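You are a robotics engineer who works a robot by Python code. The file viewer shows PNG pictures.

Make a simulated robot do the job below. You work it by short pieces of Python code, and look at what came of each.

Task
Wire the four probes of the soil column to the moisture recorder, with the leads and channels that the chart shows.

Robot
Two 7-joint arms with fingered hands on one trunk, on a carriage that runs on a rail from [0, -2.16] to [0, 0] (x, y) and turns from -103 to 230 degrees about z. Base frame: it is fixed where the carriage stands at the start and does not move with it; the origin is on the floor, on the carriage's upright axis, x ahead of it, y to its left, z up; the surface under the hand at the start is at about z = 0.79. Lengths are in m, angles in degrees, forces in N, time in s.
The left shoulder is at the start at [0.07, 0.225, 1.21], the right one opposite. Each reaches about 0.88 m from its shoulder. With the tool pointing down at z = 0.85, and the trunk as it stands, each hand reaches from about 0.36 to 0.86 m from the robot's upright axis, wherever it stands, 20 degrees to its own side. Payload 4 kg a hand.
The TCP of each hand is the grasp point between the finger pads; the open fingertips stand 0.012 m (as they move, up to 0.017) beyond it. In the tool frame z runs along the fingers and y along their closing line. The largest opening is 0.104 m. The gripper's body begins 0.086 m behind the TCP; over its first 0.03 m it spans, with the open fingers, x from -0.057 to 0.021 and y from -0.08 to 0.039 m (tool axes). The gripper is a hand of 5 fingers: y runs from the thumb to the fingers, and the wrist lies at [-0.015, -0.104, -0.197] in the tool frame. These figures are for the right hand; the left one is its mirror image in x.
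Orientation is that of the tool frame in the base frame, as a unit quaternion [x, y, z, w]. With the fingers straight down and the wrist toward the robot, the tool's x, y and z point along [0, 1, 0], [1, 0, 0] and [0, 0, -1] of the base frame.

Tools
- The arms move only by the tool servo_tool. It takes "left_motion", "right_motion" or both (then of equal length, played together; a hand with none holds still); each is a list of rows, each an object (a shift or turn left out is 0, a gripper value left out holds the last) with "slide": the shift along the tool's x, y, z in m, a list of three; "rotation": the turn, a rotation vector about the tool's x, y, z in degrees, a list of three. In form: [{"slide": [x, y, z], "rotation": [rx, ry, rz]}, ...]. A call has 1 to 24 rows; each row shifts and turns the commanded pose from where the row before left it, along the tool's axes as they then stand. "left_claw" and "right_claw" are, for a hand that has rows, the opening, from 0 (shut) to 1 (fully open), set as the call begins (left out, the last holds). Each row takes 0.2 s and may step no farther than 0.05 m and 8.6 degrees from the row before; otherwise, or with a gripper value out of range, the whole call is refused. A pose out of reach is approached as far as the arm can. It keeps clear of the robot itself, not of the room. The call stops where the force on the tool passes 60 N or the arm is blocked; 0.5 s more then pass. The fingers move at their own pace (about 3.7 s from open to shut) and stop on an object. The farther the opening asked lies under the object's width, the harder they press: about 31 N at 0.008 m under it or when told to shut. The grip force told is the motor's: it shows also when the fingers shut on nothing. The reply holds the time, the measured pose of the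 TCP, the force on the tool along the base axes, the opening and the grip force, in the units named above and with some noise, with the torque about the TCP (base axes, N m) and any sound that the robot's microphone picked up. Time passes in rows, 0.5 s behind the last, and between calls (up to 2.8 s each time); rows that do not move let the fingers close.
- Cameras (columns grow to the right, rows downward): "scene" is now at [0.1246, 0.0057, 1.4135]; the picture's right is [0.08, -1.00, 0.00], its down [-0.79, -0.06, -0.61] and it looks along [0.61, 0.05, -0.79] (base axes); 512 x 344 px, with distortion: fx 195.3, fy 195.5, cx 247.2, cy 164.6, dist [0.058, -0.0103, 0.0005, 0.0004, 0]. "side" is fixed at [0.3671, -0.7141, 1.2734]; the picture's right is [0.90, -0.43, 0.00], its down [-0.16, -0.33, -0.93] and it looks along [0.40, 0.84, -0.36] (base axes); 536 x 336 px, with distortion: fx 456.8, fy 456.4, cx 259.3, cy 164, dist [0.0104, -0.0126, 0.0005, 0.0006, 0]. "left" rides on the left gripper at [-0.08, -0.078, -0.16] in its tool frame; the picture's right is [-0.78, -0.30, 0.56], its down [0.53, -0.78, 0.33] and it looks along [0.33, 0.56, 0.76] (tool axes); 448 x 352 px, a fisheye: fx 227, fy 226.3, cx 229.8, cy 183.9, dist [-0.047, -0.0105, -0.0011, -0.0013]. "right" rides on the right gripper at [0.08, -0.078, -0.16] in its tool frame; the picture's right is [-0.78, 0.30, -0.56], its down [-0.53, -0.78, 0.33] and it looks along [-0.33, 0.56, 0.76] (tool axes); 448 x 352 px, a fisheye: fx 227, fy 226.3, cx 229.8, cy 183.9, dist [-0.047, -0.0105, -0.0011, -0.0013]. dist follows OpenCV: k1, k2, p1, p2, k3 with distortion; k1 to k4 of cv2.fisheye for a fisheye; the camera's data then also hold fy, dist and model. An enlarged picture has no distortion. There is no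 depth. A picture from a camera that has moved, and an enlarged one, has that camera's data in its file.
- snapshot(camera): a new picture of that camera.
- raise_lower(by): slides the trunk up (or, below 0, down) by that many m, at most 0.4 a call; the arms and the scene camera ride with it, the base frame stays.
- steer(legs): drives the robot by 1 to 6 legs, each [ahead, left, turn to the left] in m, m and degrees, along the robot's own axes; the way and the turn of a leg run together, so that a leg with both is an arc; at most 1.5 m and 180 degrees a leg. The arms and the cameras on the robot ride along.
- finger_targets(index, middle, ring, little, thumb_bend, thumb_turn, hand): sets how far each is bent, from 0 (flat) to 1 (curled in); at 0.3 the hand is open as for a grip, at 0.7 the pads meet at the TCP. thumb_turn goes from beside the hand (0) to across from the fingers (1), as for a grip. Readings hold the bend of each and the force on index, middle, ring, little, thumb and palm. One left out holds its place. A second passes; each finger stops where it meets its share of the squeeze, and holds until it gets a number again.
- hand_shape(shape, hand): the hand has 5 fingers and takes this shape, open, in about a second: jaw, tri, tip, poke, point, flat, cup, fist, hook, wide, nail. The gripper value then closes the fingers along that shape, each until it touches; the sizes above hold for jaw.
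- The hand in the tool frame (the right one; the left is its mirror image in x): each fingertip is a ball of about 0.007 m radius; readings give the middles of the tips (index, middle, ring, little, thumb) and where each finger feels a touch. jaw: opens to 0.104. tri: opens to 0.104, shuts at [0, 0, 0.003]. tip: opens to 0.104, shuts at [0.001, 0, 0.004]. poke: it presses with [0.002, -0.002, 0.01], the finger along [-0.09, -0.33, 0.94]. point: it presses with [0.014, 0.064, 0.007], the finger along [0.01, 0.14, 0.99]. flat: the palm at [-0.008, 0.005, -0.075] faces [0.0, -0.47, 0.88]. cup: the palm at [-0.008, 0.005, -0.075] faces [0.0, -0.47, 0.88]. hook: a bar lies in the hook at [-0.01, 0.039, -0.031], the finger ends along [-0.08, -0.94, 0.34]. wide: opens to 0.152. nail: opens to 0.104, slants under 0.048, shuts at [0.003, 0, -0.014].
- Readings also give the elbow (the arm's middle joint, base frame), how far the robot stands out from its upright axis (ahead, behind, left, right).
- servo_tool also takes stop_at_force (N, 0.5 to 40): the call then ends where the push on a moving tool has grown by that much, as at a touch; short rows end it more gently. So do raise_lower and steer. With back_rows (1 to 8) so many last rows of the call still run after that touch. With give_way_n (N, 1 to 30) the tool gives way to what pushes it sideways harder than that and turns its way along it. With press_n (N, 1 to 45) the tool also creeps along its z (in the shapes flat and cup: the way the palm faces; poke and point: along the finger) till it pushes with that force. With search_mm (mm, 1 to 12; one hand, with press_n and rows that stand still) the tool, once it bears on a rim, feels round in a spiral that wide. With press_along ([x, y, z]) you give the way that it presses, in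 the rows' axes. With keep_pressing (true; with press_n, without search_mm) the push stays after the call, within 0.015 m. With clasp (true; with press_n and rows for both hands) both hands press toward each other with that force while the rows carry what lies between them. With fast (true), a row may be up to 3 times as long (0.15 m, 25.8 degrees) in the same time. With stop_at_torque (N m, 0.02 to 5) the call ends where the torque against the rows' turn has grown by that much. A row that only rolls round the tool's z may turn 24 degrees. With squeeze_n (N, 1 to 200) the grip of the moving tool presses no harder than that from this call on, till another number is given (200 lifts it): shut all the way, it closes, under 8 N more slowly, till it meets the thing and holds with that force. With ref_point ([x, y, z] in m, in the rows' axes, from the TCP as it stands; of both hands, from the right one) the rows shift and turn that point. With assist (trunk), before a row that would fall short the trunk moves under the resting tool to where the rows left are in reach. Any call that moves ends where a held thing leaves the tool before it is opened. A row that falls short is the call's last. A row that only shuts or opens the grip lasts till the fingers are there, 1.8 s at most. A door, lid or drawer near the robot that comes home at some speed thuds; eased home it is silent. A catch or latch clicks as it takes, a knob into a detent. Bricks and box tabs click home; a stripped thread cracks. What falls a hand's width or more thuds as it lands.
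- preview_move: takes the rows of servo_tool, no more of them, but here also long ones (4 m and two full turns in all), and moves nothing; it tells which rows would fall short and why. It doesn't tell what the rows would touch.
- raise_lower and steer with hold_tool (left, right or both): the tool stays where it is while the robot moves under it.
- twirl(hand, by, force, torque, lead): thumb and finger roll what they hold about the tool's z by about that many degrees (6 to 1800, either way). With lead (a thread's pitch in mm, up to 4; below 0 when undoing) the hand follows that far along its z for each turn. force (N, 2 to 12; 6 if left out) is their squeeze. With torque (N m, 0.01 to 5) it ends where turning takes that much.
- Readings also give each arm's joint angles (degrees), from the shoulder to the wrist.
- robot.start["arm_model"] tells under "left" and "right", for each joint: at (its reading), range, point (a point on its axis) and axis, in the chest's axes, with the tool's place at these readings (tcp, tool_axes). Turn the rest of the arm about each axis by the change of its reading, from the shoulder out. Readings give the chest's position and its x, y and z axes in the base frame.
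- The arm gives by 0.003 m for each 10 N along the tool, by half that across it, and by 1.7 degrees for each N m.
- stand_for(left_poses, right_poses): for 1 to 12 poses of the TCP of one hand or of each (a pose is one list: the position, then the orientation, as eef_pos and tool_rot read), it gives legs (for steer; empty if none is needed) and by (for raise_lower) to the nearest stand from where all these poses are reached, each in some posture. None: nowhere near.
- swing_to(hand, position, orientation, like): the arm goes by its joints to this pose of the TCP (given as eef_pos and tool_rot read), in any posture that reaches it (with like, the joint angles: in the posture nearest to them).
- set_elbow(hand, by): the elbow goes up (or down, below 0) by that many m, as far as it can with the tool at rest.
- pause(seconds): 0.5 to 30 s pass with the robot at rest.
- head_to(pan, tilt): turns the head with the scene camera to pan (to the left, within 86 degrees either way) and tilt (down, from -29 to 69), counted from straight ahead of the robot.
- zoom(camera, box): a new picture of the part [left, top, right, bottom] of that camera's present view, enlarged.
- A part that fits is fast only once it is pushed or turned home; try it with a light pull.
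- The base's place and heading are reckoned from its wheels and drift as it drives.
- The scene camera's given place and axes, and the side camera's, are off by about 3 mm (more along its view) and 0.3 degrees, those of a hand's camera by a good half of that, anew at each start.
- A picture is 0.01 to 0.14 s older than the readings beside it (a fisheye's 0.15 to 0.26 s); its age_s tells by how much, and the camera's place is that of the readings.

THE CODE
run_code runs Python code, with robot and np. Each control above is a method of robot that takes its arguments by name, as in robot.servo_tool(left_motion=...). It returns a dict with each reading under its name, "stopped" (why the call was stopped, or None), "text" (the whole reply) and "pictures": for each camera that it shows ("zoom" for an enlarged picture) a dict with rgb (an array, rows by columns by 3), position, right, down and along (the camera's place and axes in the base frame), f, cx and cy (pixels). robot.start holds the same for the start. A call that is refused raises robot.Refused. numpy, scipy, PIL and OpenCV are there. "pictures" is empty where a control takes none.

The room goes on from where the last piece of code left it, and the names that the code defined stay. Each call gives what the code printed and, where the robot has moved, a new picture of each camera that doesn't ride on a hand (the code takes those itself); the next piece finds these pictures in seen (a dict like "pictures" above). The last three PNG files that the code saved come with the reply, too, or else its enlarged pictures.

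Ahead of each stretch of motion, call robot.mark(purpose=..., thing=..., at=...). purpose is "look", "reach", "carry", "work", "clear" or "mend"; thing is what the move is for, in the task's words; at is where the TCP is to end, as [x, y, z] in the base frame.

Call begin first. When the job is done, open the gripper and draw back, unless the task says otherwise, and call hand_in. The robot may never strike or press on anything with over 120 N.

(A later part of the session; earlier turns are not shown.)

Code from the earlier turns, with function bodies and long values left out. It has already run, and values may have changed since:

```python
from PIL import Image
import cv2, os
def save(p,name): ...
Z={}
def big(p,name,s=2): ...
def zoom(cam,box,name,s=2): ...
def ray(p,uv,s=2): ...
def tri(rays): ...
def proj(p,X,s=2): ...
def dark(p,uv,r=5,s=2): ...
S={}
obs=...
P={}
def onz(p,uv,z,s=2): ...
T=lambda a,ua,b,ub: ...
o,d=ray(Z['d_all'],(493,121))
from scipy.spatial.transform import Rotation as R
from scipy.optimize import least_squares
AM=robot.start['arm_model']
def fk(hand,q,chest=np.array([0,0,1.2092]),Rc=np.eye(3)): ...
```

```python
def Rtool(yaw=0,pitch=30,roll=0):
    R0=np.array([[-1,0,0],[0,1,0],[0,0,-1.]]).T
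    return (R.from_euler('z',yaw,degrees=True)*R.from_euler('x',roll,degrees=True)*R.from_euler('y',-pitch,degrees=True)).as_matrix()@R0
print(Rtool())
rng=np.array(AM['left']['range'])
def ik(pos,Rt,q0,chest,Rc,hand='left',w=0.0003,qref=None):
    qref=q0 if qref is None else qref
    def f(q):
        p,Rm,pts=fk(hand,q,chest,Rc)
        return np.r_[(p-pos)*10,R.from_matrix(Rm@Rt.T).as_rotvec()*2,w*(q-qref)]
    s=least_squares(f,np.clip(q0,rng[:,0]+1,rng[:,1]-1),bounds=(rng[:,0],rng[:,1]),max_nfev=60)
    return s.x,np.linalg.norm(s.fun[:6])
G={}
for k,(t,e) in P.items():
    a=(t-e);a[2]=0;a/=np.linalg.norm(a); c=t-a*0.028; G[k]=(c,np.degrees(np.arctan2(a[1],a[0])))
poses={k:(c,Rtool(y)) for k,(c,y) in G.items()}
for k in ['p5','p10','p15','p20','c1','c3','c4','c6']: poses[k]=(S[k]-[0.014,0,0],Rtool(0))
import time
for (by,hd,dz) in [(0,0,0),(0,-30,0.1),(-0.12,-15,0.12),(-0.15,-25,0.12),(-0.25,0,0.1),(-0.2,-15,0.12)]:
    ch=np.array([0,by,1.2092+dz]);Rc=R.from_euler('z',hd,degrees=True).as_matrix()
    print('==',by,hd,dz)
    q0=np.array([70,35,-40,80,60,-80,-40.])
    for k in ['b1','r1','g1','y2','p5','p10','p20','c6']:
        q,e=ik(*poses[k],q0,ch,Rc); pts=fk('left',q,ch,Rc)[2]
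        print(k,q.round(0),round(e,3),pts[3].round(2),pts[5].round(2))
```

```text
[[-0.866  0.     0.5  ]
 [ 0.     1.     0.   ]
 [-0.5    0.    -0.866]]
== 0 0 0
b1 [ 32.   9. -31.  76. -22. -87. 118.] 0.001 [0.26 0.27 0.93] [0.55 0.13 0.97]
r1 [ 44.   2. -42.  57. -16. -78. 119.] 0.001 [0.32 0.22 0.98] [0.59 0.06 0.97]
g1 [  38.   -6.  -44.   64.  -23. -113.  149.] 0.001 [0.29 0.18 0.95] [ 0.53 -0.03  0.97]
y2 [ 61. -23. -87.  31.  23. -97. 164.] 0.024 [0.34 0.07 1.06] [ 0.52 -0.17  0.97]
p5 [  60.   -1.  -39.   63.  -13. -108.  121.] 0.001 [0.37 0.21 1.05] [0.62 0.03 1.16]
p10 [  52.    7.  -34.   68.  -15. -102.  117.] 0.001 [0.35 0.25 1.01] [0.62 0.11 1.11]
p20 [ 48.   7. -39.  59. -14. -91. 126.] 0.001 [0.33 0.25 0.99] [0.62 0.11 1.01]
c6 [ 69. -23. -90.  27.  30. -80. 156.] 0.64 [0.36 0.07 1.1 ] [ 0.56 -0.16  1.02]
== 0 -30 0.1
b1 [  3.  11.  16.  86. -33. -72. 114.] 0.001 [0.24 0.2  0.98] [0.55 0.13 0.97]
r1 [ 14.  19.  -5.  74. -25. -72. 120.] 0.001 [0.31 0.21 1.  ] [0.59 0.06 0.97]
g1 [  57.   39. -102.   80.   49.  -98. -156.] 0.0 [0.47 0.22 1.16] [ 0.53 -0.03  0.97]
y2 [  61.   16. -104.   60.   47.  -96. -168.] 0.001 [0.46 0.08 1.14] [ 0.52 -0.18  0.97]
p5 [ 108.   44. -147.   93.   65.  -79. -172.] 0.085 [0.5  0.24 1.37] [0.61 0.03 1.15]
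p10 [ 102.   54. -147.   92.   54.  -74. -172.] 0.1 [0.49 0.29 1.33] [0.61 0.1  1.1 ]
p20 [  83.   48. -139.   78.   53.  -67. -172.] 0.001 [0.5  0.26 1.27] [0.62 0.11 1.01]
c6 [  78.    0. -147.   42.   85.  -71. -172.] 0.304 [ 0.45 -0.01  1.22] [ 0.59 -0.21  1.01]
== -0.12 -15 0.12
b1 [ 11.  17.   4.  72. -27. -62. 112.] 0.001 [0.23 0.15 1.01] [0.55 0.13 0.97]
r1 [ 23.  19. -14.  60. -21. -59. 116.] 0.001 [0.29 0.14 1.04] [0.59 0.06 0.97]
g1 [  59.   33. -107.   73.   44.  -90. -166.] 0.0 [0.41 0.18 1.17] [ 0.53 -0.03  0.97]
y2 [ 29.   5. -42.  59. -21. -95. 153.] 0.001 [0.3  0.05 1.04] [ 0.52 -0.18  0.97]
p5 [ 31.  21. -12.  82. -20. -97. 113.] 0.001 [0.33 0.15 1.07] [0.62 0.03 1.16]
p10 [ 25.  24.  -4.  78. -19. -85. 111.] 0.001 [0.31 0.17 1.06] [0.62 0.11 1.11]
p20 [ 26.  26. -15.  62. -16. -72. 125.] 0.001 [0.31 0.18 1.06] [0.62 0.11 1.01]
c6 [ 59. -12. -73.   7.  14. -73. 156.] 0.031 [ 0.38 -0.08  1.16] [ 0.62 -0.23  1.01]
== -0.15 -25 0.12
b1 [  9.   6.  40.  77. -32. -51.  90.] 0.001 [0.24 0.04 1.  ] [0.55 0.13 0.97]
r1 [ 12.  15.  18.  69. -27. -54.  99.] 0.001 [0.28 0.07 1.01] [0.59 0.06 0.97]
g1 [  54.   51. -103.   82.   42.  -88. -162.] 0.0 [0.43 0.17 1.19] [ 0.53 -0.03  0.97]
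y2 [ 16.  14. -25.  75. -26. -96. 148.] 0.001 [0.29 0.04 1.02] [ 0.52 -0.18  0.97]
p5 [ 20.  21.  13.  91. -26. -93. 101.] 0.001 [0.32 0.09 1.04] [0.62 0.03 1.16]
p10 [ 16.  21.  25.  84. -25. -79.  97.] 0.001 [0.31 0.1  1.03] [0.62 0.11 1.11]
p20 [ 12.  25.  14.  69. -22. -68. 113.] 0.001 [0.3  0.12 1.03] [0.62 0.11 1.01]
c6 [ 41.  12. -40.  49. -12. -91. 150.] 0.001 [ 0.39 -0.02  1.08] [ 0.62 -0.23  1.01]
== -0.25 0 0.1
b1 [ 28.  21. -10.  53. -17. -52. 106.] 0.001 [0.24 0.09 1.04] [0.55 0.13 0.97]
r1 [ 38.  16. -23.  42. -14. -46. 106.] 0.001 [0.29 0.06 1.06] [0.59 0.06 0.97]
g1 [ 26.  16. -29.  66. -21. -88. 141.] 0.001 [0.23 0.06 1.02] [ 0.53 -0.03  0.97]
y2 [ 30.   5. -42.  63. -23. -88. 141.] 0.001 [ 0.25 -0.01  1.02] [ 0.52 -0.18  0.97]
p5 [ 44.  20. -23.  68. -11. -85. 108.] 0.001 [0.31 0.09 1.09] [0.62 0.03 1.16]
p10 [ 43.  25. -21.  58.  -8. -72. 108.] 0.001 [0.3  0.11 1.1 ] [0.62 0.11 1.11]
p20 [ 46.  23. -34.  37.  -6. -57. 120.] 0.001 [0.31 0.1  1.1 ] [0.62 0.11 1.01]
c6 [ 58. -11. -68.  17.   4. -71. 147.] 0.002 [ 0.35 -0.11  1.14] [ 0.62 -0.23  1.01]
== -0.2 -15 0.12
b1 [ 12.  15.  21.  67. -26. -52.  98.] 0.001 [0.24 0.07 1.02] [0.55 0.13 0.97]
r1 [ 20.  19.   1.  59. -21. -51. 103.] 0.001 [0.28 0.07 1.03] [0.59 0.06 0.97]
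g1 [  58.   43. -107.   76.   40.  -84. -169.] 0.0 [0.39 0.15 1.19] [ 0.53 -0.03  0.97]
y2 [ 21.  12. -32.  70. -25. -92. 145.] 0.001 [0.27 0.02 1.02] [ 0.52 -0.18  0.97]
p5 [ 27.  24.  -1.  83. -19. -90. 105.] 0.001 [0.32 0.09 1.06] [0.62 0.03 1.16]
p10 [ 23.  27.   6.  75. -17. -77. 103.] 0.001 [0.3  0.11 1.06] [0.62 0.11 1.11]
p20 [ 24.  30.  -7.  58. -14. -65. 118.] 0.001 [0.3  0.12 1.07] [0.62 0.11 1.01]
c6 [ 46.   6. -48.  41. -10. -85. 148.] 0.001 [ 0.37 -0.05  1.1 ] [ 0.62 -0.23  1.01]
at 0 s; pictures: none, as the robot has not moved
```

```python
OBS={k:(dark(Z[a],ua,4),dark(Z[b],ub,3.5)) for k,(a,ua,b,ub) in obs.items()}
SR={k:ray(Z[obs[k][2]],OBS[k][1]) for k in obs}   # side-camera rays of the sockets
SW={k:SR[k][0]+SR[k][1]*((S[k]-SR[k][0])@SR[k][1]) for k in obs}
last=robot.start
def st(r,full=False):
    global last; last=r
    print('t',r['clock'],'stop',r['stopped'],'pos',np.array(r['left_eef_pos']),'F',r['left_ft_force'],'T',r['left_wrist_torque'],'w',r['left_gripper_width'],'gf',r['left_finger_force'],r['left_finger forces'])
    print('   q',r['left_joint angles'],'elbow',r['left_elbow'],'chest',r['chest position'])
    if full: print('   tips',r['left_fingertips'],r['left_bend'])
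    return r
robot.mark(purpose='reach',thing='blue lead plug',at=[0.672,0.217,0.806])
st(robot.raise_lower(by=0.10))
r=st(robot.steer(legs=[[0,-0.2,-15]])); print(r['robot x, y, heading'])
r=st(robot.hand_shape(shape='tip',hand='left'),True)
print(r['text'])
```

```text
t 1.8 stop None pos [0.5605 0.2849 1.2006] F [-0.1, -1.2, 0.2] T [0.0, -0.01, 0.03] w 0.1037 gf 0.1 [0.0, 0.0, 0.1, 0.0, 0.1, 0.0]
   q [55.8, 46.5, -26.4, 111.8, 51.1, -103.1, 34.7] elbow [0.2795, 0.4684, 1.188] chest [0.0013, -0.0006, 1.3096]
t 4.0 stop None pos [ 0.6156 -0.0686  1.2003] F [-0.1, 0.3, 0.6] T [0.0, -0.03, 0.05] w 0.1036 gf 0.0 [0.0, 0.0, 0.1, 0.1, 0.0, 0.0]
   q [55.8, 46.5, -26.4, 111.8, 51.1, -103.1, 34.6] elbow [0.3903, 0.1812, 1.189] chest [0.0004, -0.1941, 1.3079]
[-0.0, -0.1943, -15.2]
t 4.9 stop None pos [ 0.6162 -0.0702  1.2009] F [-0.1, -0.3, 0.1] T [-0.03, 0.01, -0.01] w 0.1032 gf 0.1 [0.0, 0.0, 0.0, 0.0, 0.0, 0.0]
   q [55.8, 46.5, -26.4, 111.8, 51.1, -103.1, 34.7] elbow [0.3903, 0.1812, 1.189] chest [-0.0005, -0.1952, 1.3093]
   tips [[-0.0015, 0.0578, 0.0032], [0.0091, -0.0041, -0.0419], [0.0254, -0.0072, -0.0498], [0.0363, -0.0077, -0.0553], [-0.0005, -0.0589, 0.0019]] [0.31, 0.9, 0.92, 0.92, 0.3, 0.97]
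clock: 4.9
left_eef_pos: [0.6162, -0.0702, 1.2009]
left_tool_rot: [0.795, 0.607, 0.001, 0.0]
left_ft_force: [-0.1, -0.3, 0.1]
left_wrist_torque: [-0.03, 0.01, -0.01]
left_gripper_width: 0.1032
left_finger_force: 0.1
left_shape: tip
left_bend: [0.31, 0.9, 0.92, 0.92, 0.3, 0.97]
left_finger forces: [0.0, 0.0, 0.0, 0.0, 0.0, 0.0]
left_fingertips: [[-0.0015, 0.0578, 0.0032], [0.0091, -0.0041, -0.0419], [0.0254, -0.0072, -0.0498], [0.0363, -0.0077, -0.0553], [-0.0005, -0.0589, 0.0019]]
left_joint angles: [55.8, 46.5, -26.4, 111.8, 51.1, -103.1, 34.7]
left_elbow: [0.3903, 0.1812, 1.189]
right_eef_pos: [0.5673, -0.5058, 1.2161]
right_tool_rot: [0.795, 0.607, 0.0, 0.0]
right_ft_force: [-0.7, -0.5, -0.8]
right_wrist_torque: [-0.01, 0.02, -0.02]
right_gripper_width: 0.1037
right_finger_force: 0.0
right_shape: jaw
right_bend: [0.3, 0.3, 0.3, 0.3, 0.3, 0.97]
right_finger forces: [0.0, 0.0, 0.0, 0.0, 0.0, 0.1]
right_fingertips: [[0.0059, 0.0581, 0.0035], [-0.0102, 0.0597, 0.0051], [-0.0283, 0.0591, -0.0005], [-0.0434, 0.0574, -0.0189], [-0.0005, -0.0596, 0.0024]]
right_joint angles: [79.1, 33.0, -56.6, 96.0, -128.1, 95.6, -130.8]
right_elbow: [0.2426, -0.6738, 1.263]
trunk travel left (down, up): [-0.804, 0.136]
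robot x, y, heading: [-0.0, -0.1943, -15.2]
stands out: [0.707, 0.231, 0.547, 2.14]
chest position: [-0.0005, -0.1952, 1.3093]
chest axes: [[0.9645, -0.2642, -0.0001], [0.2642, 0.9645, 0.0002], [0.0, -0.0002, 1.0]]
head pan, tilt: [4.4, 52.4]
at 5 s; pictures: scene, side
```

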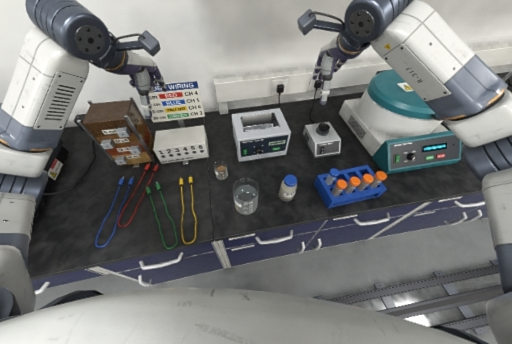

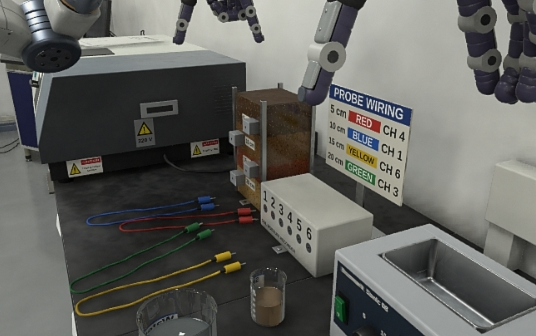

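```python
from PIL import ImageDraw
def rawproj(p,X):
    d=np.array(X)-np.array(p['position']); c=np.array([d@p['right'],d@p['down'],d@p['along']])
    K=np.array([[p['f'],0,p['cx']],[0,p.get('fy',p['f']),p['cy']],[0,0,1.]])
    if p.get('model')=='fisheye':
        return cv2.fisheye.projectPoints(c.reshape(1,1,3),np.zeros(3),np.zeros(3),K,np.array(p['dist'],float))[0].ravel()
    return cv2.projectPoints(c.reshape(1,3),np.zeros(3),np.zeros(3),K,np.array(p.get('dist',np.zeros(5)),float))[0].ravel()
def look(cam,X,half,name,marks=None,s=2):
    p0=robot.snapshot(camera=cam)['pictures'][cam]; Z[name+'_raw']=p0
    u,v=rawproj(p0,X); H,W=p0['rgb'].shape[:2]; hv=half*H/W
    box=[int(max(0,u-half)),int(max(0,v-hv)),int(min(W,u+half)),int(min(H,v+hv))]
    r=robot.zoom(camera=cam,box=box); p=r['pictures']['zoom']; Z[name]=p; p['r']={k:v for k,v in r.items() if k!='pictures'}
    im=Image.fromarray(p['rgb']); im=im.resize((im.width*s,im.height*s),Image.LANCZOS)
    if marks is not None:
        d=ImageDraw.Draw(im)
        for M in marks:
            a,b=proj(p,M,s); d.ellipse([a-2,b-2,a+2,b+2],fill=(255,0,255))
    im.save(name+'.png'); return p
look('scene',[0.743,0.05,0.9],62,'s1',list(SW.values()))
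look('left',[0.743,0.17,0.92],50,'l1',list(SW.values()))
p=look('left',[0.743,-0.05,0.85],60,'l2',list(SW.values()))
print(p['r'].keys())
```

```text
dict_keys(['stopped', 'text', '3.20 times; it has an f, cx and cy of its own'])
at 5 s; pictures: s1.png, l1.png, l2.png
```

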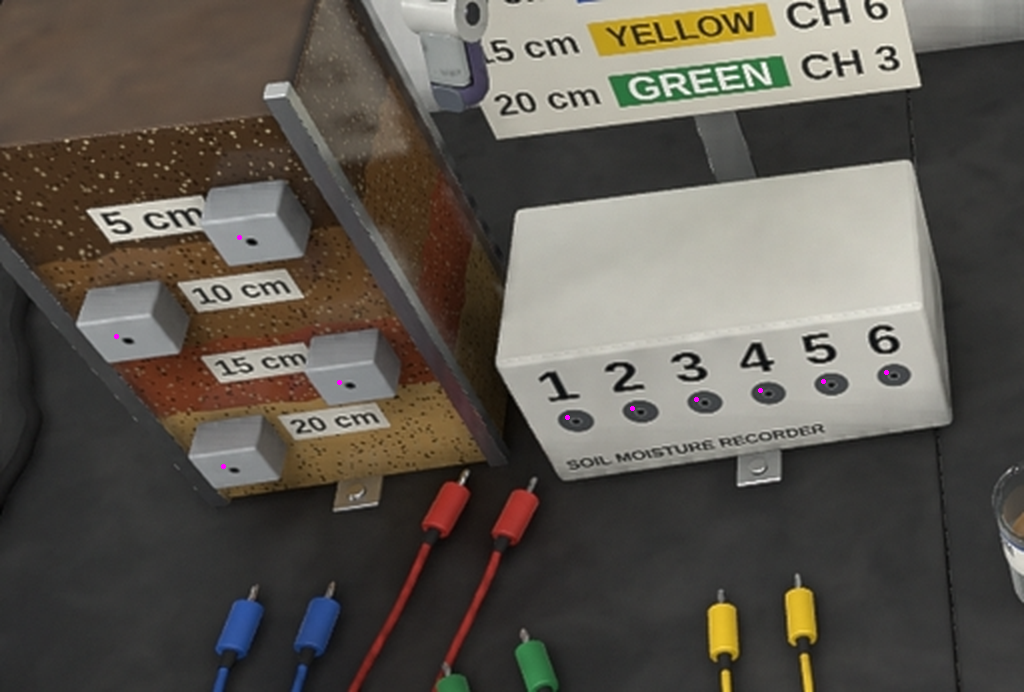

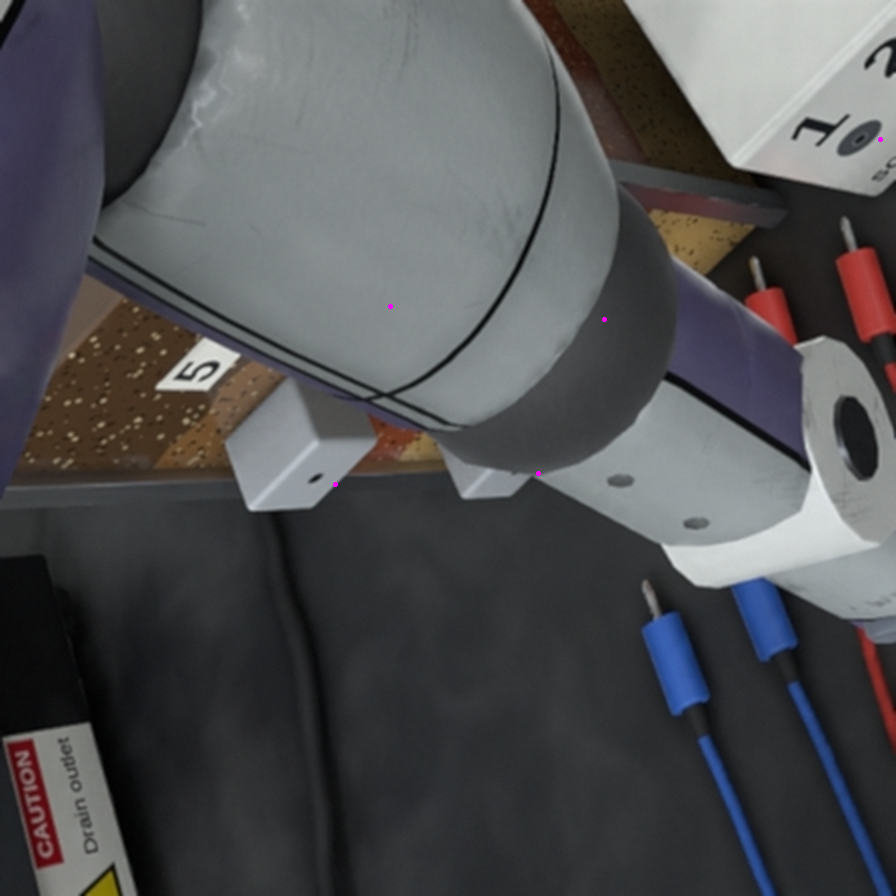

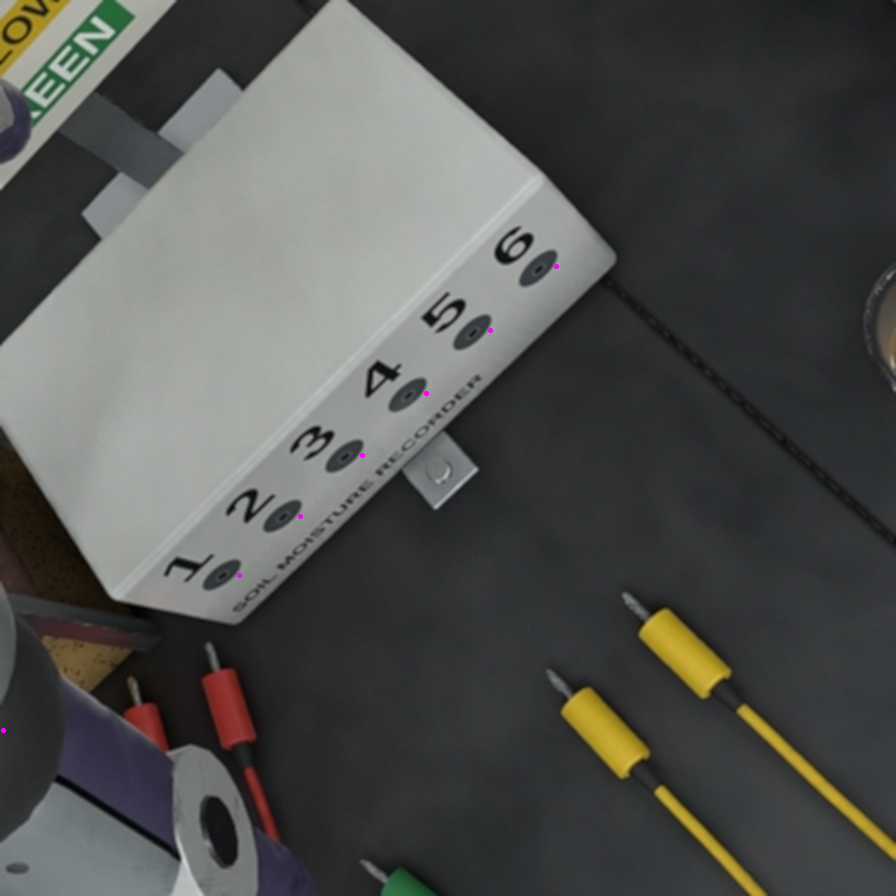

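```python
TH=35
def chest():
    return np.array(last['chest position']),np.array(last['chest axes']).T
ch,Rc=chest()
qn=np.array(last['left_joint angles']); print(fk('left',qn,ch,Rc)[0])
tgt=np.array([0.645,0.21,0.90]); Rt=Rtool(-7,TH)
q1,e=ik(tgt,Rt,np.array([25,28,-10,70,-15,-60,110.]),ch,Rc); print(q1,e)
for t in np.linspace(0,1,9):
    p,Rm,pts=fk('left',qn+(q1-qn)*t,ch,Rc); print(t,p.round(3),(p+Rm@[-0.08,-0.078,-0.16]).round(3),(p+Rm@[0,0.06,0]).round(3),pts[3].round(3))
```

```text
[ 0.6157 -0.0688  1.2009]
[ -0.3037  32.8923   7.0922  95.2836  -9.3213 -72.161  111.2074] 0.00013266078854885509
0.0 [ 0.616 -0.069  1.201] [ 0.519 -0.125  1.361] [ 0.674 -0.085  1.201] [0.392 0.18  1.189]
0.125 [ 0.642 -0.061  1.172] [ 0.559 -0.117  1.339] [ 0.702 -0.063  1.173] [0.379 0.177 1.161]
0.25 [ 0.666 -0.044  1.138] [ 0.594 -0.098  1.312] [ 0.725 -0.033  1.14 ] [0.363 0.175 1.134]
0.375 [ 0.685 -0.019  1.102] [ 0.623 -0.071  1.279] [0.74  0.006 1.101] [0.342 0.174 1.108]
0.5 [0.697 0.015 1.061] [ 0.643 -0.037  1.242] [0.744 0.051 1.06 ] [0.318 0.173 1.085]
0.625 [0.7   0.056 1.019] [0.652 0.003 1.201] [0.738 0.102 1.017] [0.291 0.174 1.065]
0.75 [0.693 0.103 0.977] [0.65  0.047 1.159] [0.721 0.156 0.974] [0.261 0.175 1.048]
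0.875 [0.674 0.155 0.937] [0.635 0.091 1.117] [0.692 0.213 0.935] [0.228 0.176 1.034]
1.0 [0.645 0.21  0.9  ] [0.609 0.136 1.077] [0.652 0.27  0.9  ] [0.193 0.179 1.025]
at 5 s; pictures: none, as the robot has not moved
```

```python
from scipy.spatial.transform import Slerp
CMD={'p':np.array(last['left_eef_pos'],float),'R':R.from_quat(last['left_tool_rot']).as_matrix()}
def rows_from(poses,p0=None,R0=None):
    p=CMD['p'] if p0 is None else p0; Rm=CMD['R'] if R0 is None else R0; out=[]
    for (p1,R1) in poses:
        out.append({'slide':[float(x) for x in Rm.T@(p1-p)],'rotation':[float(x) for x in np.degrees(R.from_matrix(Rm.T@R1).as_rotvec())]}); p,Rm=p1,R1
    return out
def line(p0,R0,p1,R1,step=0.03,ang=7.5,n=None):
    p0=np.array(p0,float);p1=np.array(p1,float)
    rv=R.from_matrix(R0.T@R1).as_rotvec()
    n=n or max(1,int(np.ceil(max(np.linalg.norm(p1-p0)/step,np.degrees(np.linalg.norm(rv))/ang))))
    return [(p0+(p1-p0)*i/n,R0@R.from_rotvec(rv*i/n).as_matrix()) for i in range(1,n+1)]
tgt=np.array([0.668,0.217,0.86])
ps=line(CMD['p'],CMD['R'],tgt,Rt,ang=7)
print(len(ps)); r=robot.preview_move(left_motion=rows_from(ps)); print(r['text'])
tgt2=np.array([0.59,0.21,0.92]); q2,e=ik(tgt2,Rt,np.array([25,35,-25,80,-5,-60,120.]),ch,Rc); print(q2,e)
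for t in np.linspace(0,1,9):
    p,Rm,pts=fk('left',qn+(q2-qn)*t,ch,Rc); print(t,p.round(3),(p+Rm@[0,0.06,0]).round(3),pts[3].round(3))
```

```text
15
every row is in reach
left fingertips at the last pose, as now bent (base frame): [[0.677, 0.275, 0.857], [0.636, 0.218, 0.888], [0.618, 0.217, 0.886], [0.605, 0.217, 0.883], [0.661, 0.159, 0.858]]
[-13.0183  45.0072   4.1351 108.1501  -2.2778 -77.5951 124.5133] 0.00019851702140379304
0.0 [ 0.616 -0.069  1.201] [ 0.674 -0.085  1.201] [0.392 0.18  1.189]
0.125 [ 0.631 -0.055  1.16 ] [ 0.691 -0.056  1.159] [0.372 0.185 1.16 ]
0.25 [ 0.643 -0.034  1.118] [ 0.702 -0.021  1.116] [0.349 0.192 1.133]
0.375 [ 0.65  -0.007  1.076] [0.704 0.02  1.073] [0.322 0.199 1.111]
0.5 [0.652 0.028 1.036] [0.698 0.066 1.032] [0.292 0.208 1.093]
0.625 [0.646 0.068 0.999] [0.683 0.116 0.995] [0.26  0.217 1.08 ]
0.75 [0.634 0.113 0.966] [0.66  0.167 0.963] [0.226 0.226 1.072]
0.875 [0.615 0.161 0.939] [0.631 0.219 0.937] [0.192 0.236 1.069]
1.0 [0.59 0.21 0.92] [0.597 0.27  0.92 ] [0.157 0.245 1.072]
at 5 s; pictures: scene, side
```

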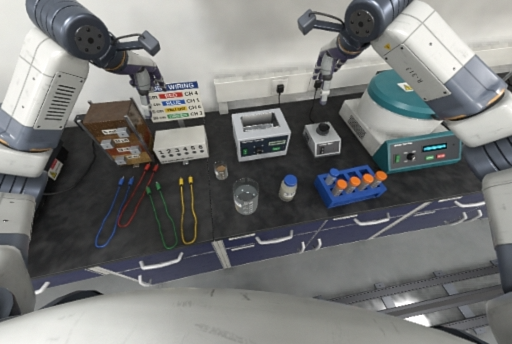

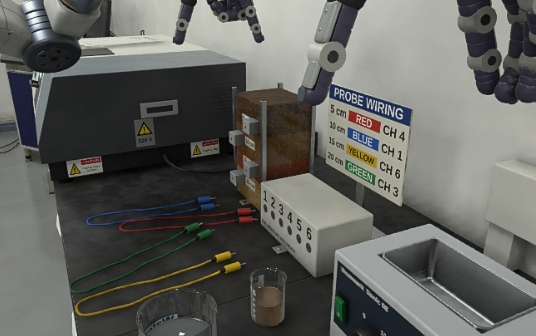

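```python
LOG=[]
def sync(r):
    CMD['p']=np.array(r['left_eef_pos'],float); CMD['R']=R.from_quat(r['left_tool_rot']).as_matrix()
def go(poses,claw=None,full=False,**kw):
    if claw is not None: kw['left_claw']=float(claw)
    r=robot.servo_tool(left_motion=rows_from(poses),**kw)
    CMD['p'],CMD['R']=np.array(poses[-1][0],float),poses[-1][1]
    st(r,full); LOG.append({k:v for k,v in r.items() if k!='pictures'})
    Rm=R.from_quat(r['left_tool_rot']).as_matrix()
    print('   meas-cmd',(np.array(r['left_eef_pos'])-CMD['p']).round(4),np.degrees(R.from_matrix(Rm@CMD['R'].T).as_rotvec()).round(2))
    known=set(robot.start.keys())
    ex=[l for l in r['text'].split('\n') if l.split(':')[0] not in known]
    if ex: print('   ',ex)
    return r
def to(p,Rm=None,step=0.03,**kw):
    Rm=CMD['R'] if Rm is None else Rm
    return go(line(CMD['p'],CMD['R'],p,Rm,step=step),**kw)
robot.mark(purpose='reach',thing='blue lead plug',at=[0.672,0.217,0.806])
r=go(line(CMD['p'],CMD['R'],[0.670,0.218,0.845],Rt,ang=7),claw=0.26,full=True)
tips=lambda r:[np.array(r['left_eef_pos'])+R.from_quat(r['left_tool_rot']).as_matrix()@np.array(t) for t in r['left_fingertips']]
m=tips(r)+[P['b1'][0],P['b1'][1],P['b2'][0],P['b2'][1]]+list(SW.values())
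look('side',[0.68,0.217,0.85],62,'d1',m)
look('left',[0.70,0.2,0.82],70,'l1',m);
```

```text
t 8.6 stop None pos [0.6686 0.2188 0.8453] F [-0.2, 0.2, 0.4] T [-0.01, 0.0, 0.02] w 0.0256 gf 0.0 [0.0, 0.1, 0.0, 0.1, 0.0, 0.1]
   q [4.1, 33.5, 1.2, 81.5, -10.8, -62.9, 116.8] elbow [0.2148, 0.1738, 1.0278] chest [-0.0002, -0.1948, 1.3094]
   tips [[-0.0006, 0.0204, 0.0036], [0.0091, -0.0032, -0.0473], [0.0252, -0.0073, -0.0547], [0.037, -0.008, -0.0609], [0.0006, -0.0213, 0.0031]] [0.59, 0.93, 0.95, 0.96, 0.6, 1.0]
   meas-cmd [-0.0014  0.0008  0.0003] [-0.15  0.03 -0.14]
    ["left joints allow a turn about the tool's z of: [350.0, -160.0]"]
at 9 s; pictures: scene, side, d1.png, l1.png
```

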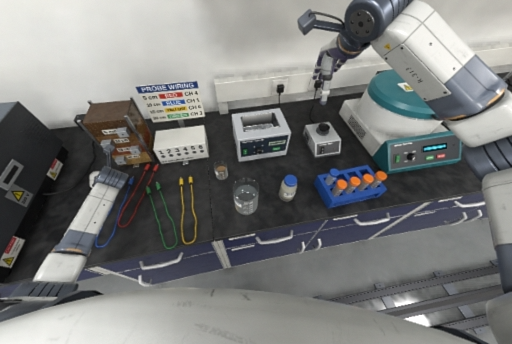

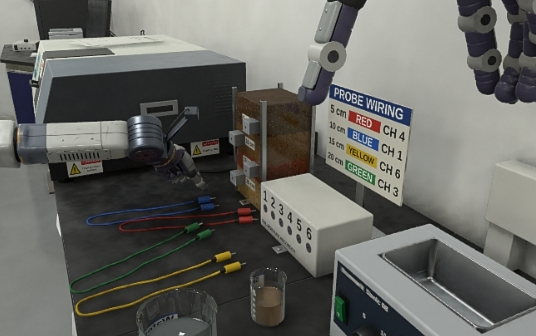

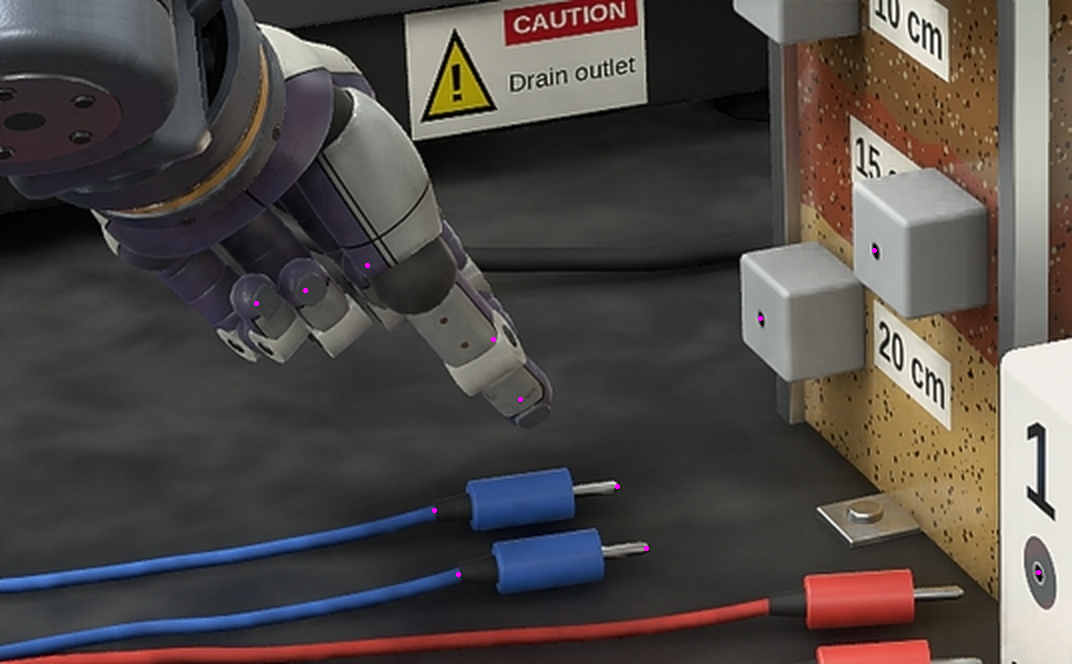

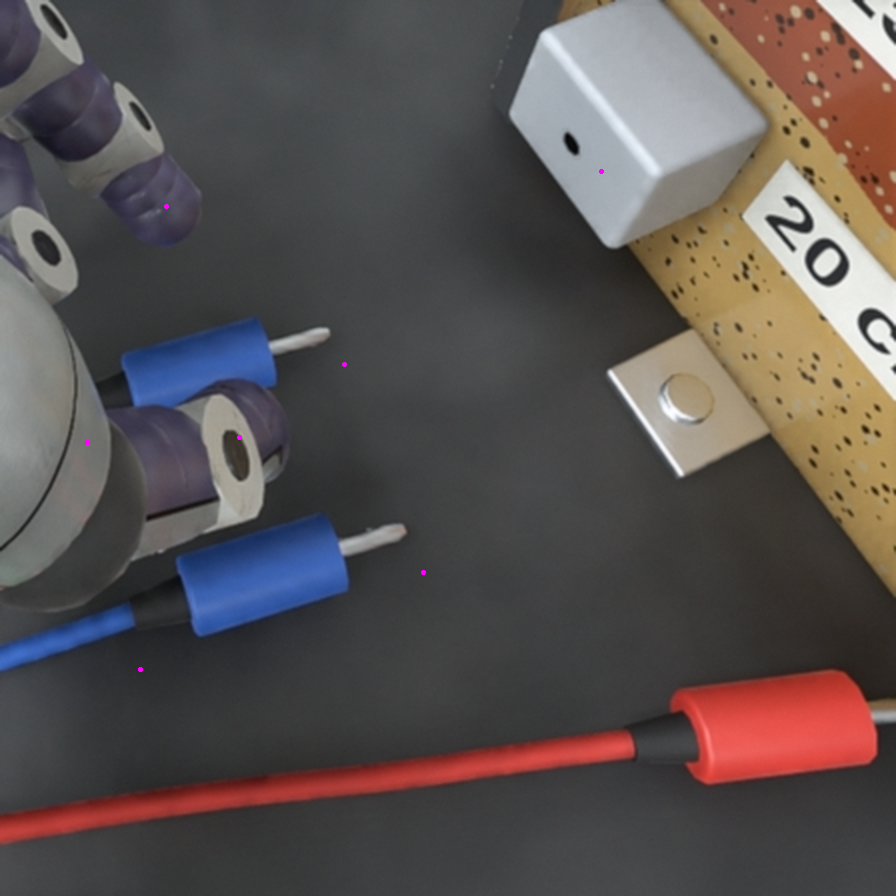

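```python
m=[P[k][i] for k in P for i in (0,1)]+list(SW.values())
look('left',[0.72,0.10,0.82],80,'l2',m)
look('left',[0.743,0.2,0.93],80,'l3',m)
look('left',[0.62,0.07,0.80],70,'l4',m)
for n in ['l1','l2','l3','l4']: print(Z[n]['position'],Z[n]['along'],Z[n]['f'],Z[n]['cx'],Z[n]['cy'],Z[n+'_raw']['position'],Z[n+'_raw']['along'])
print(CMD['p']+CMD['R']@[-0.08,-0.078,-0.16])
```

```text
[0.6342 0.1452 1.0222] [ 0.2281  0.5296 -0.817 ] 597.3 84.1 43.1 [0.6342 0.1452 1.0222] [ 0.2281  0.5296 -0.817 ]
[0.6342 0.1452 1.0222] [ 0.2281  0.5296 -0.817 ] 221.7 -27.8 -27.8 [0.6342 0.1452 1.0222] [ 0.2281  0.5296 -0.817 ]
[0.6342 0.1452 1.0222] [ 0.2281  0.5296 -0.817 ] 318.6 -56.1 326.1 [0.6342 0.1452 1.0222] [ 0.2281  0.5296 -0.817 ]
[0.6342 0.1452 1.0222] [ 0.2281  0.5296 -0.817 ] 516.7 148.2 -252.7 [0.6342 0.1452 1.0222] [ 0.2281  0.5296 -0.817 ]
[0.6344 0.1438 1.022 ]
at 9 s; pictures: l2.png, l3.png, l4.png
```

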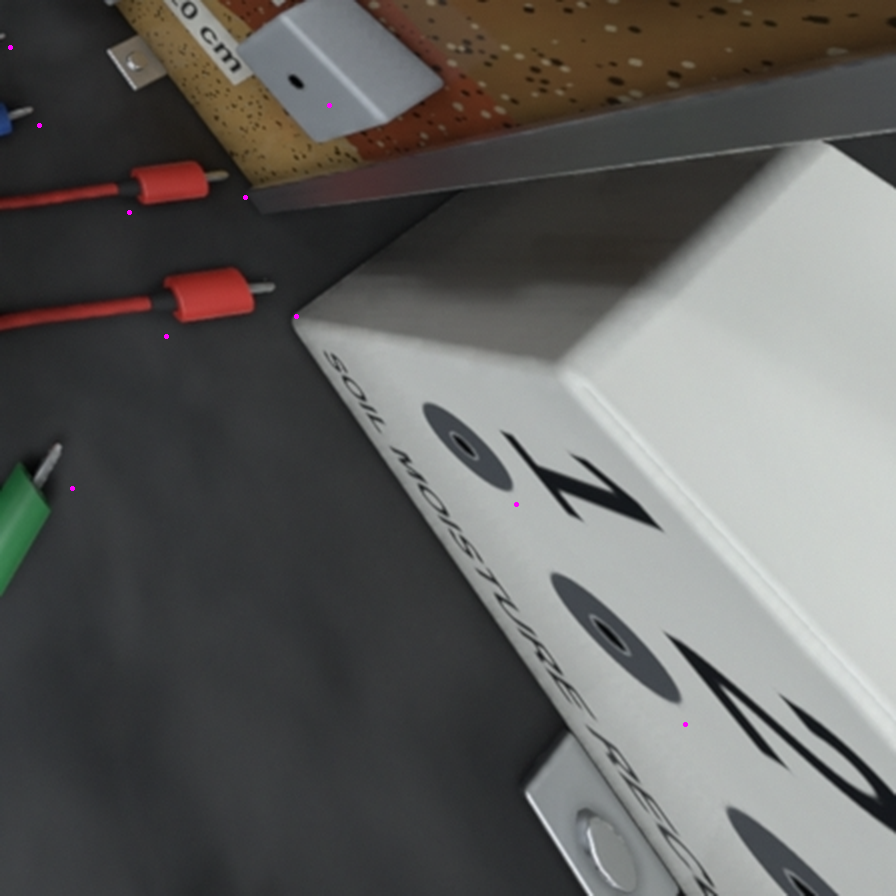

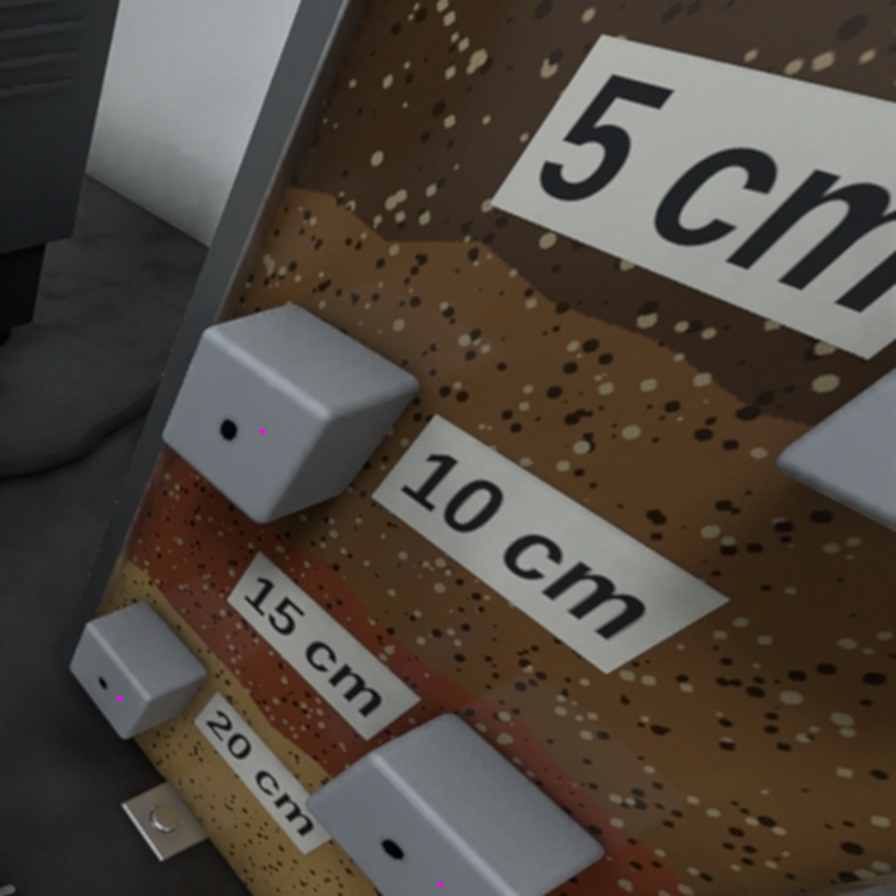

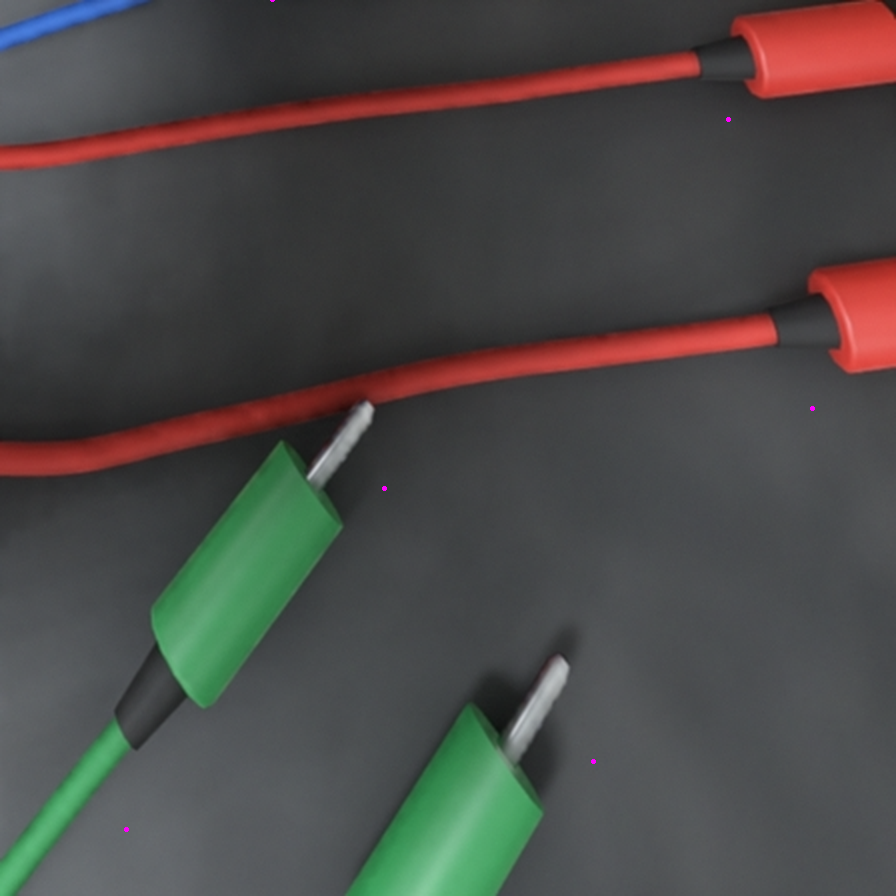

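```python
def pnp(items,wr=0.0):
    # find rigid map W->robot frame about the pivot C0: X_r = Rw(X-C0)+C0+t
    C0=np.array([0.72,0.1,0.85])
    rs=[(ray(Z[n],uv),X) for n,uv,X in items]
    def f(x):
        Rw=R.from_rotvec(x[3:]).as_matrix(); out=[]
        for (o,d),X in rs:
            v=Rw@(X-C0)+C0+x[:3]-o; out+=list(v-d*(v@d))
        return np.r_[out,wr*x[3:]]
    s=least_squares(f,np.zeros(6)); return s.x[:3],np.degrees(s.x[3:]),s.fun[:-3].reshape(-1,3)
it=[('l1',dark(Z['l1'],(571,143),8),S['p20']),('l3',dark(Z['l3'],(228,429),9),S['p10']),('l3',dark(Z['l3'],(392,849),9),S['p15']),
('l2',(463,445),S['c1']),('l2',(609,635),S['c2']),
('l1',(330,332),P['b1'][0]),('l1',(406,530),P['b2'][0]),('l1',(133,614),P['b2'][1]),('l1',(634,744),P['r1'][1]),('l2',(228,174),P['r1'][0]),('l2',(274,287),P['r2'][0]),('l4',(774,328),P['r2'][1]),
('l4',(370,403),P['g1'][0]),('l4',(125,732),P['g1'][1]),('l4',(563,658),P['g2'][0])]
t,rv,res=pnp(it); print(t,rv); print((res*1000).round(1))
t,rv,res=pnp(it,10); print(t,rv,np.abs(res).max())
```

```text
[ 0.0024  0.0088 -0.005 ] [0.1747 0.278  0.1002]
[[-0.1 -0.2 -0.2]
 [ 0.2  0.   0.3]
 [ 0.1  0.1  0.1]
 [ 0.1 -0.2  0.1]
 [ 0.2  0.1  0.1]
 [ 0.   0.3  0.1]
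 [-0.2  0.7  0.1]
 [-0.3 -0.5 -0.1]
 [-0.3 -0.4 -0.1]
 [-0.5 -0.5 -0.2]
 [ 0.3  0.4  0. ]
 [-0.1 -0.6  0.1]
 [-0.3 -0.4  0.1]
 [ 0.5  1.  -0.3]
 [ 0.5  0.1  0. ]]
[ 0.0022  0.0089 -0.0048] [0.0001 0.0001 0.    ] 0.0012832749975409466
at 9 s; pictures: none, as the robot has not moved
```

```python
OFF=np.array([0.0022,0.0089,-0.0048])
BC=np.array([0,-0.0004,0.0034])  # midpoint of the two tip balls in the tool frame
def grasp_pose(k,th=TH,dz=0.001,back=0.0275):
    t,e=P[k]; a=t-e; a[2]=0; a/=np.linalg.norm(a); c=t-a*back; c[2]=0.803
    Rm=Rtool(np.degrees(np.arctan2(a[1],a[0])),th)
    return c+OFF+[0,0,dz]-Rm@BC,Rm
gp,gR=grasp_pose('b1'); gp=gp+[0.0003,-0.001,0]; print(gp)
ps=[(gp+[0,0,0.025],gR),(gp+[0,0,0.012],gR),(gp+[0,0,0.004],gR),(gp+[0,0,0.002],gR),(gp,gR)]
r=go(ps,claw=0.22,stop_at_force=3,full=True)
look('side',gp,45,'d1',tips(r)[:2])
look('left',gp,45,'l1',tips(r)[:2]);
```

```text
[0.6727 0.2254 0.802 ]
t 11.1 stop None pos [0.6714 0.2259 0.8021] F [0.1, 0.3, 0.4] T [0.03, 0.04, -0.01] w 0.0228 gf 0.0 [0.0, 0.0, 0.1, 0.1, 0.4, 0.0]
   q [6.0, 32.0, -0.7, 72.4, -13.8, -55.8, 119.9] elbow [0.2239, 0.1623, 1.0225] chest [-0.0007, -0.1949, 1.3095]
   tips [[-0.0004, 0.0177, 0.0036], [0.0091, -0.0032, -0.0473], [0.0253, -0.0075, -0.0552], [0.0371, -0.0079, -0.0615], [-0.0005, -0.0203, 0.0028]] [0.61, 0.93, 0.95, 0.96, 0.62, 1.0]
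   meas-cmd [-0.0013  0.0005  0.0001] [-0.04  0.13 -0.1 ]
    ['left_touch: [-, -, -, -, [0.0057, -0.0209, 0.0118]]', "left joints allow a turn about the tool's z of: [180.0, -130.0]"]
at 11 s; pictures: scene, side, d1.png, l1.png
```

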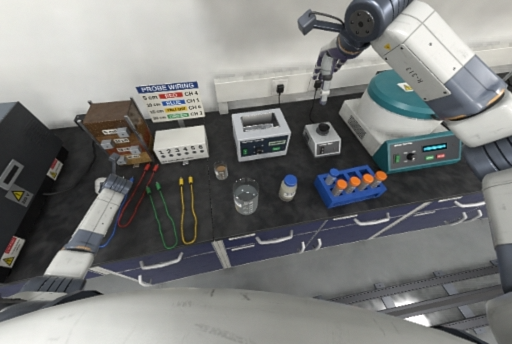

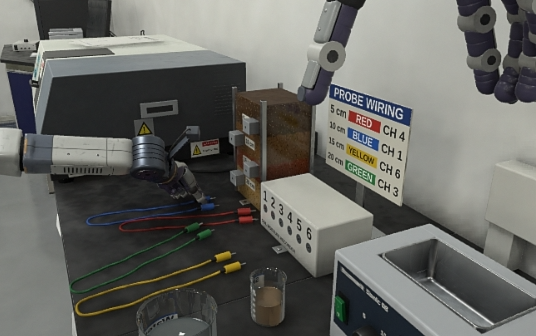

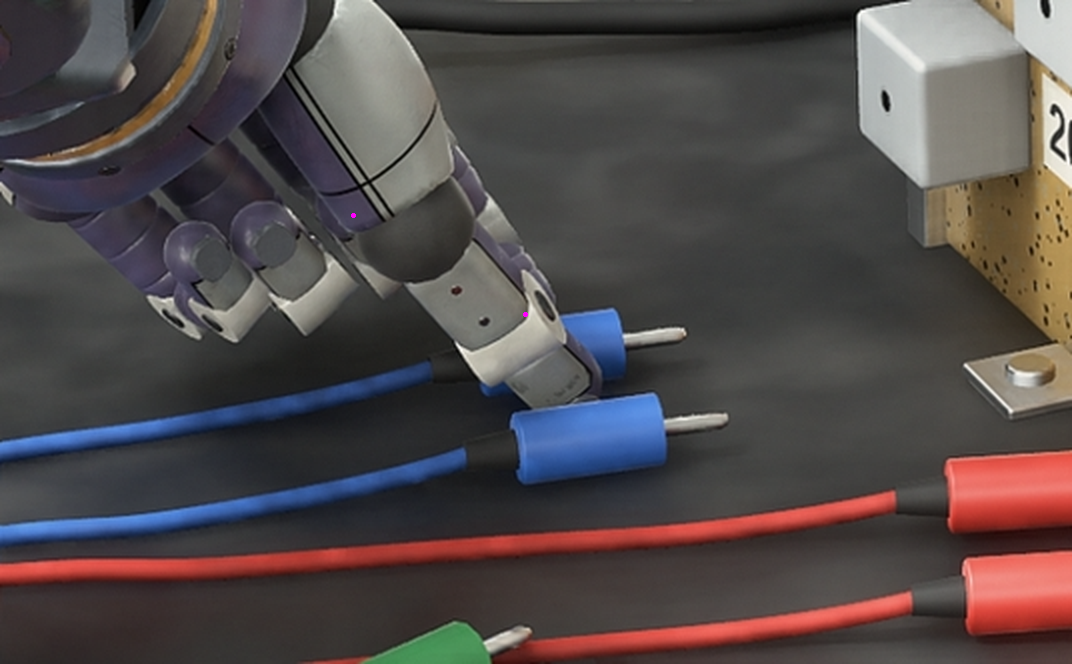

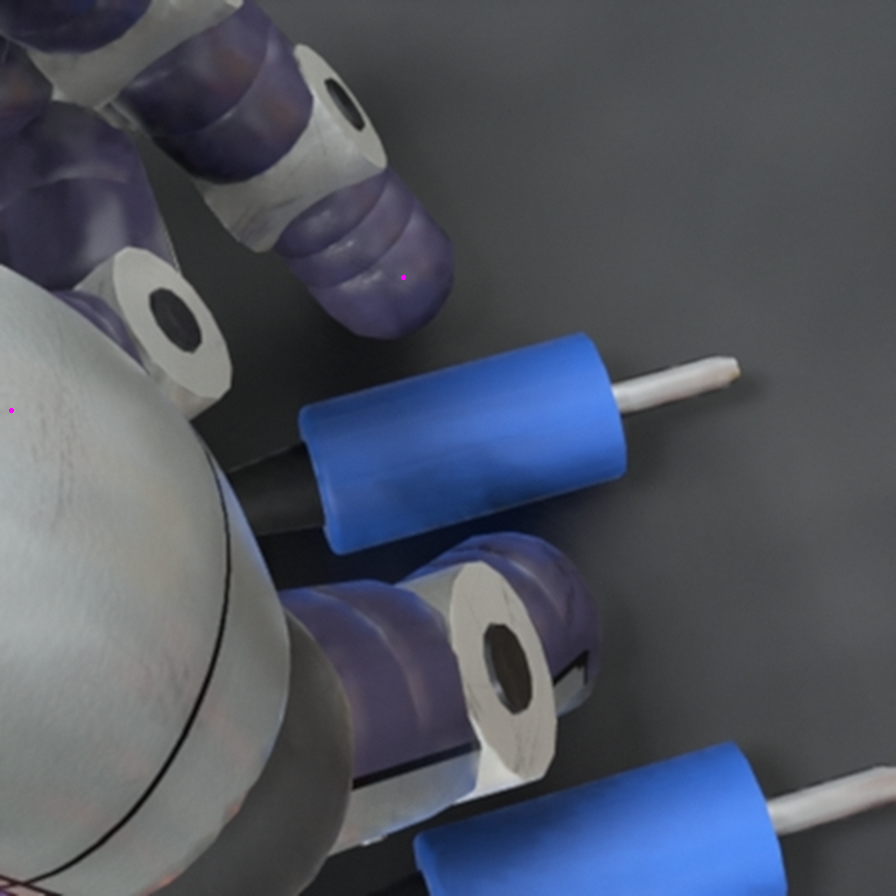

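```python
gR=Rtool(-7,TH,-4)
gp2=gp+[0.0005,0,-0.0011]
r=go([(gp2,gR)]*3,claw=0,squeeze_n=22,full=True)
look('side',gp,45,'d1')
look('left',gp,45,'l1');
```

```text
t 12.1 stop None pos [0.6742 0.2272 0.8023] F [-1.1, 1.6, 3.0] T [0.03, 0.02, 0.03] w 0.0099 gf 22.7 [12.4, 0.1, 0.0, 0.0, 11.5, 0.0]
   q [6.1, 32.7, 0.6, 72.1, -8.4, -54.9, 117.7] elbow [0.2232, 0.1651, 1.027] chest [-0.0009, -0.195, 1.3095]
   tips [[-0.0017, 0.0118, 0.0047], [0.0088, -0.0035, -0.0495], [0.0243, -0.0062, -0.0566], [0.0361, -0.009, -0.0623], [-0.0013, -0.0108, 0.0041]] [0.66, 0.94, 0.96, 0.97, 0.67, 1.0]
   meas-cmd [0.001  0.0018 0.0014] [ 0.11 -0.02 -0.12]
    ['left_mean force: [-0.13, 1.75, 3.78]', 'left_touch: [[0.0, 0.008, 0.0054], -, -, -, [0.0001, -0.0064, 0.0036]]', 'right_mean force: [-0.01, 0.08, 0.19]', "left joints allow a turn about the tool's z of: [150.0, -120.0]"]
at 12 s; pictures: scene, side, d1.png, l1.png
```

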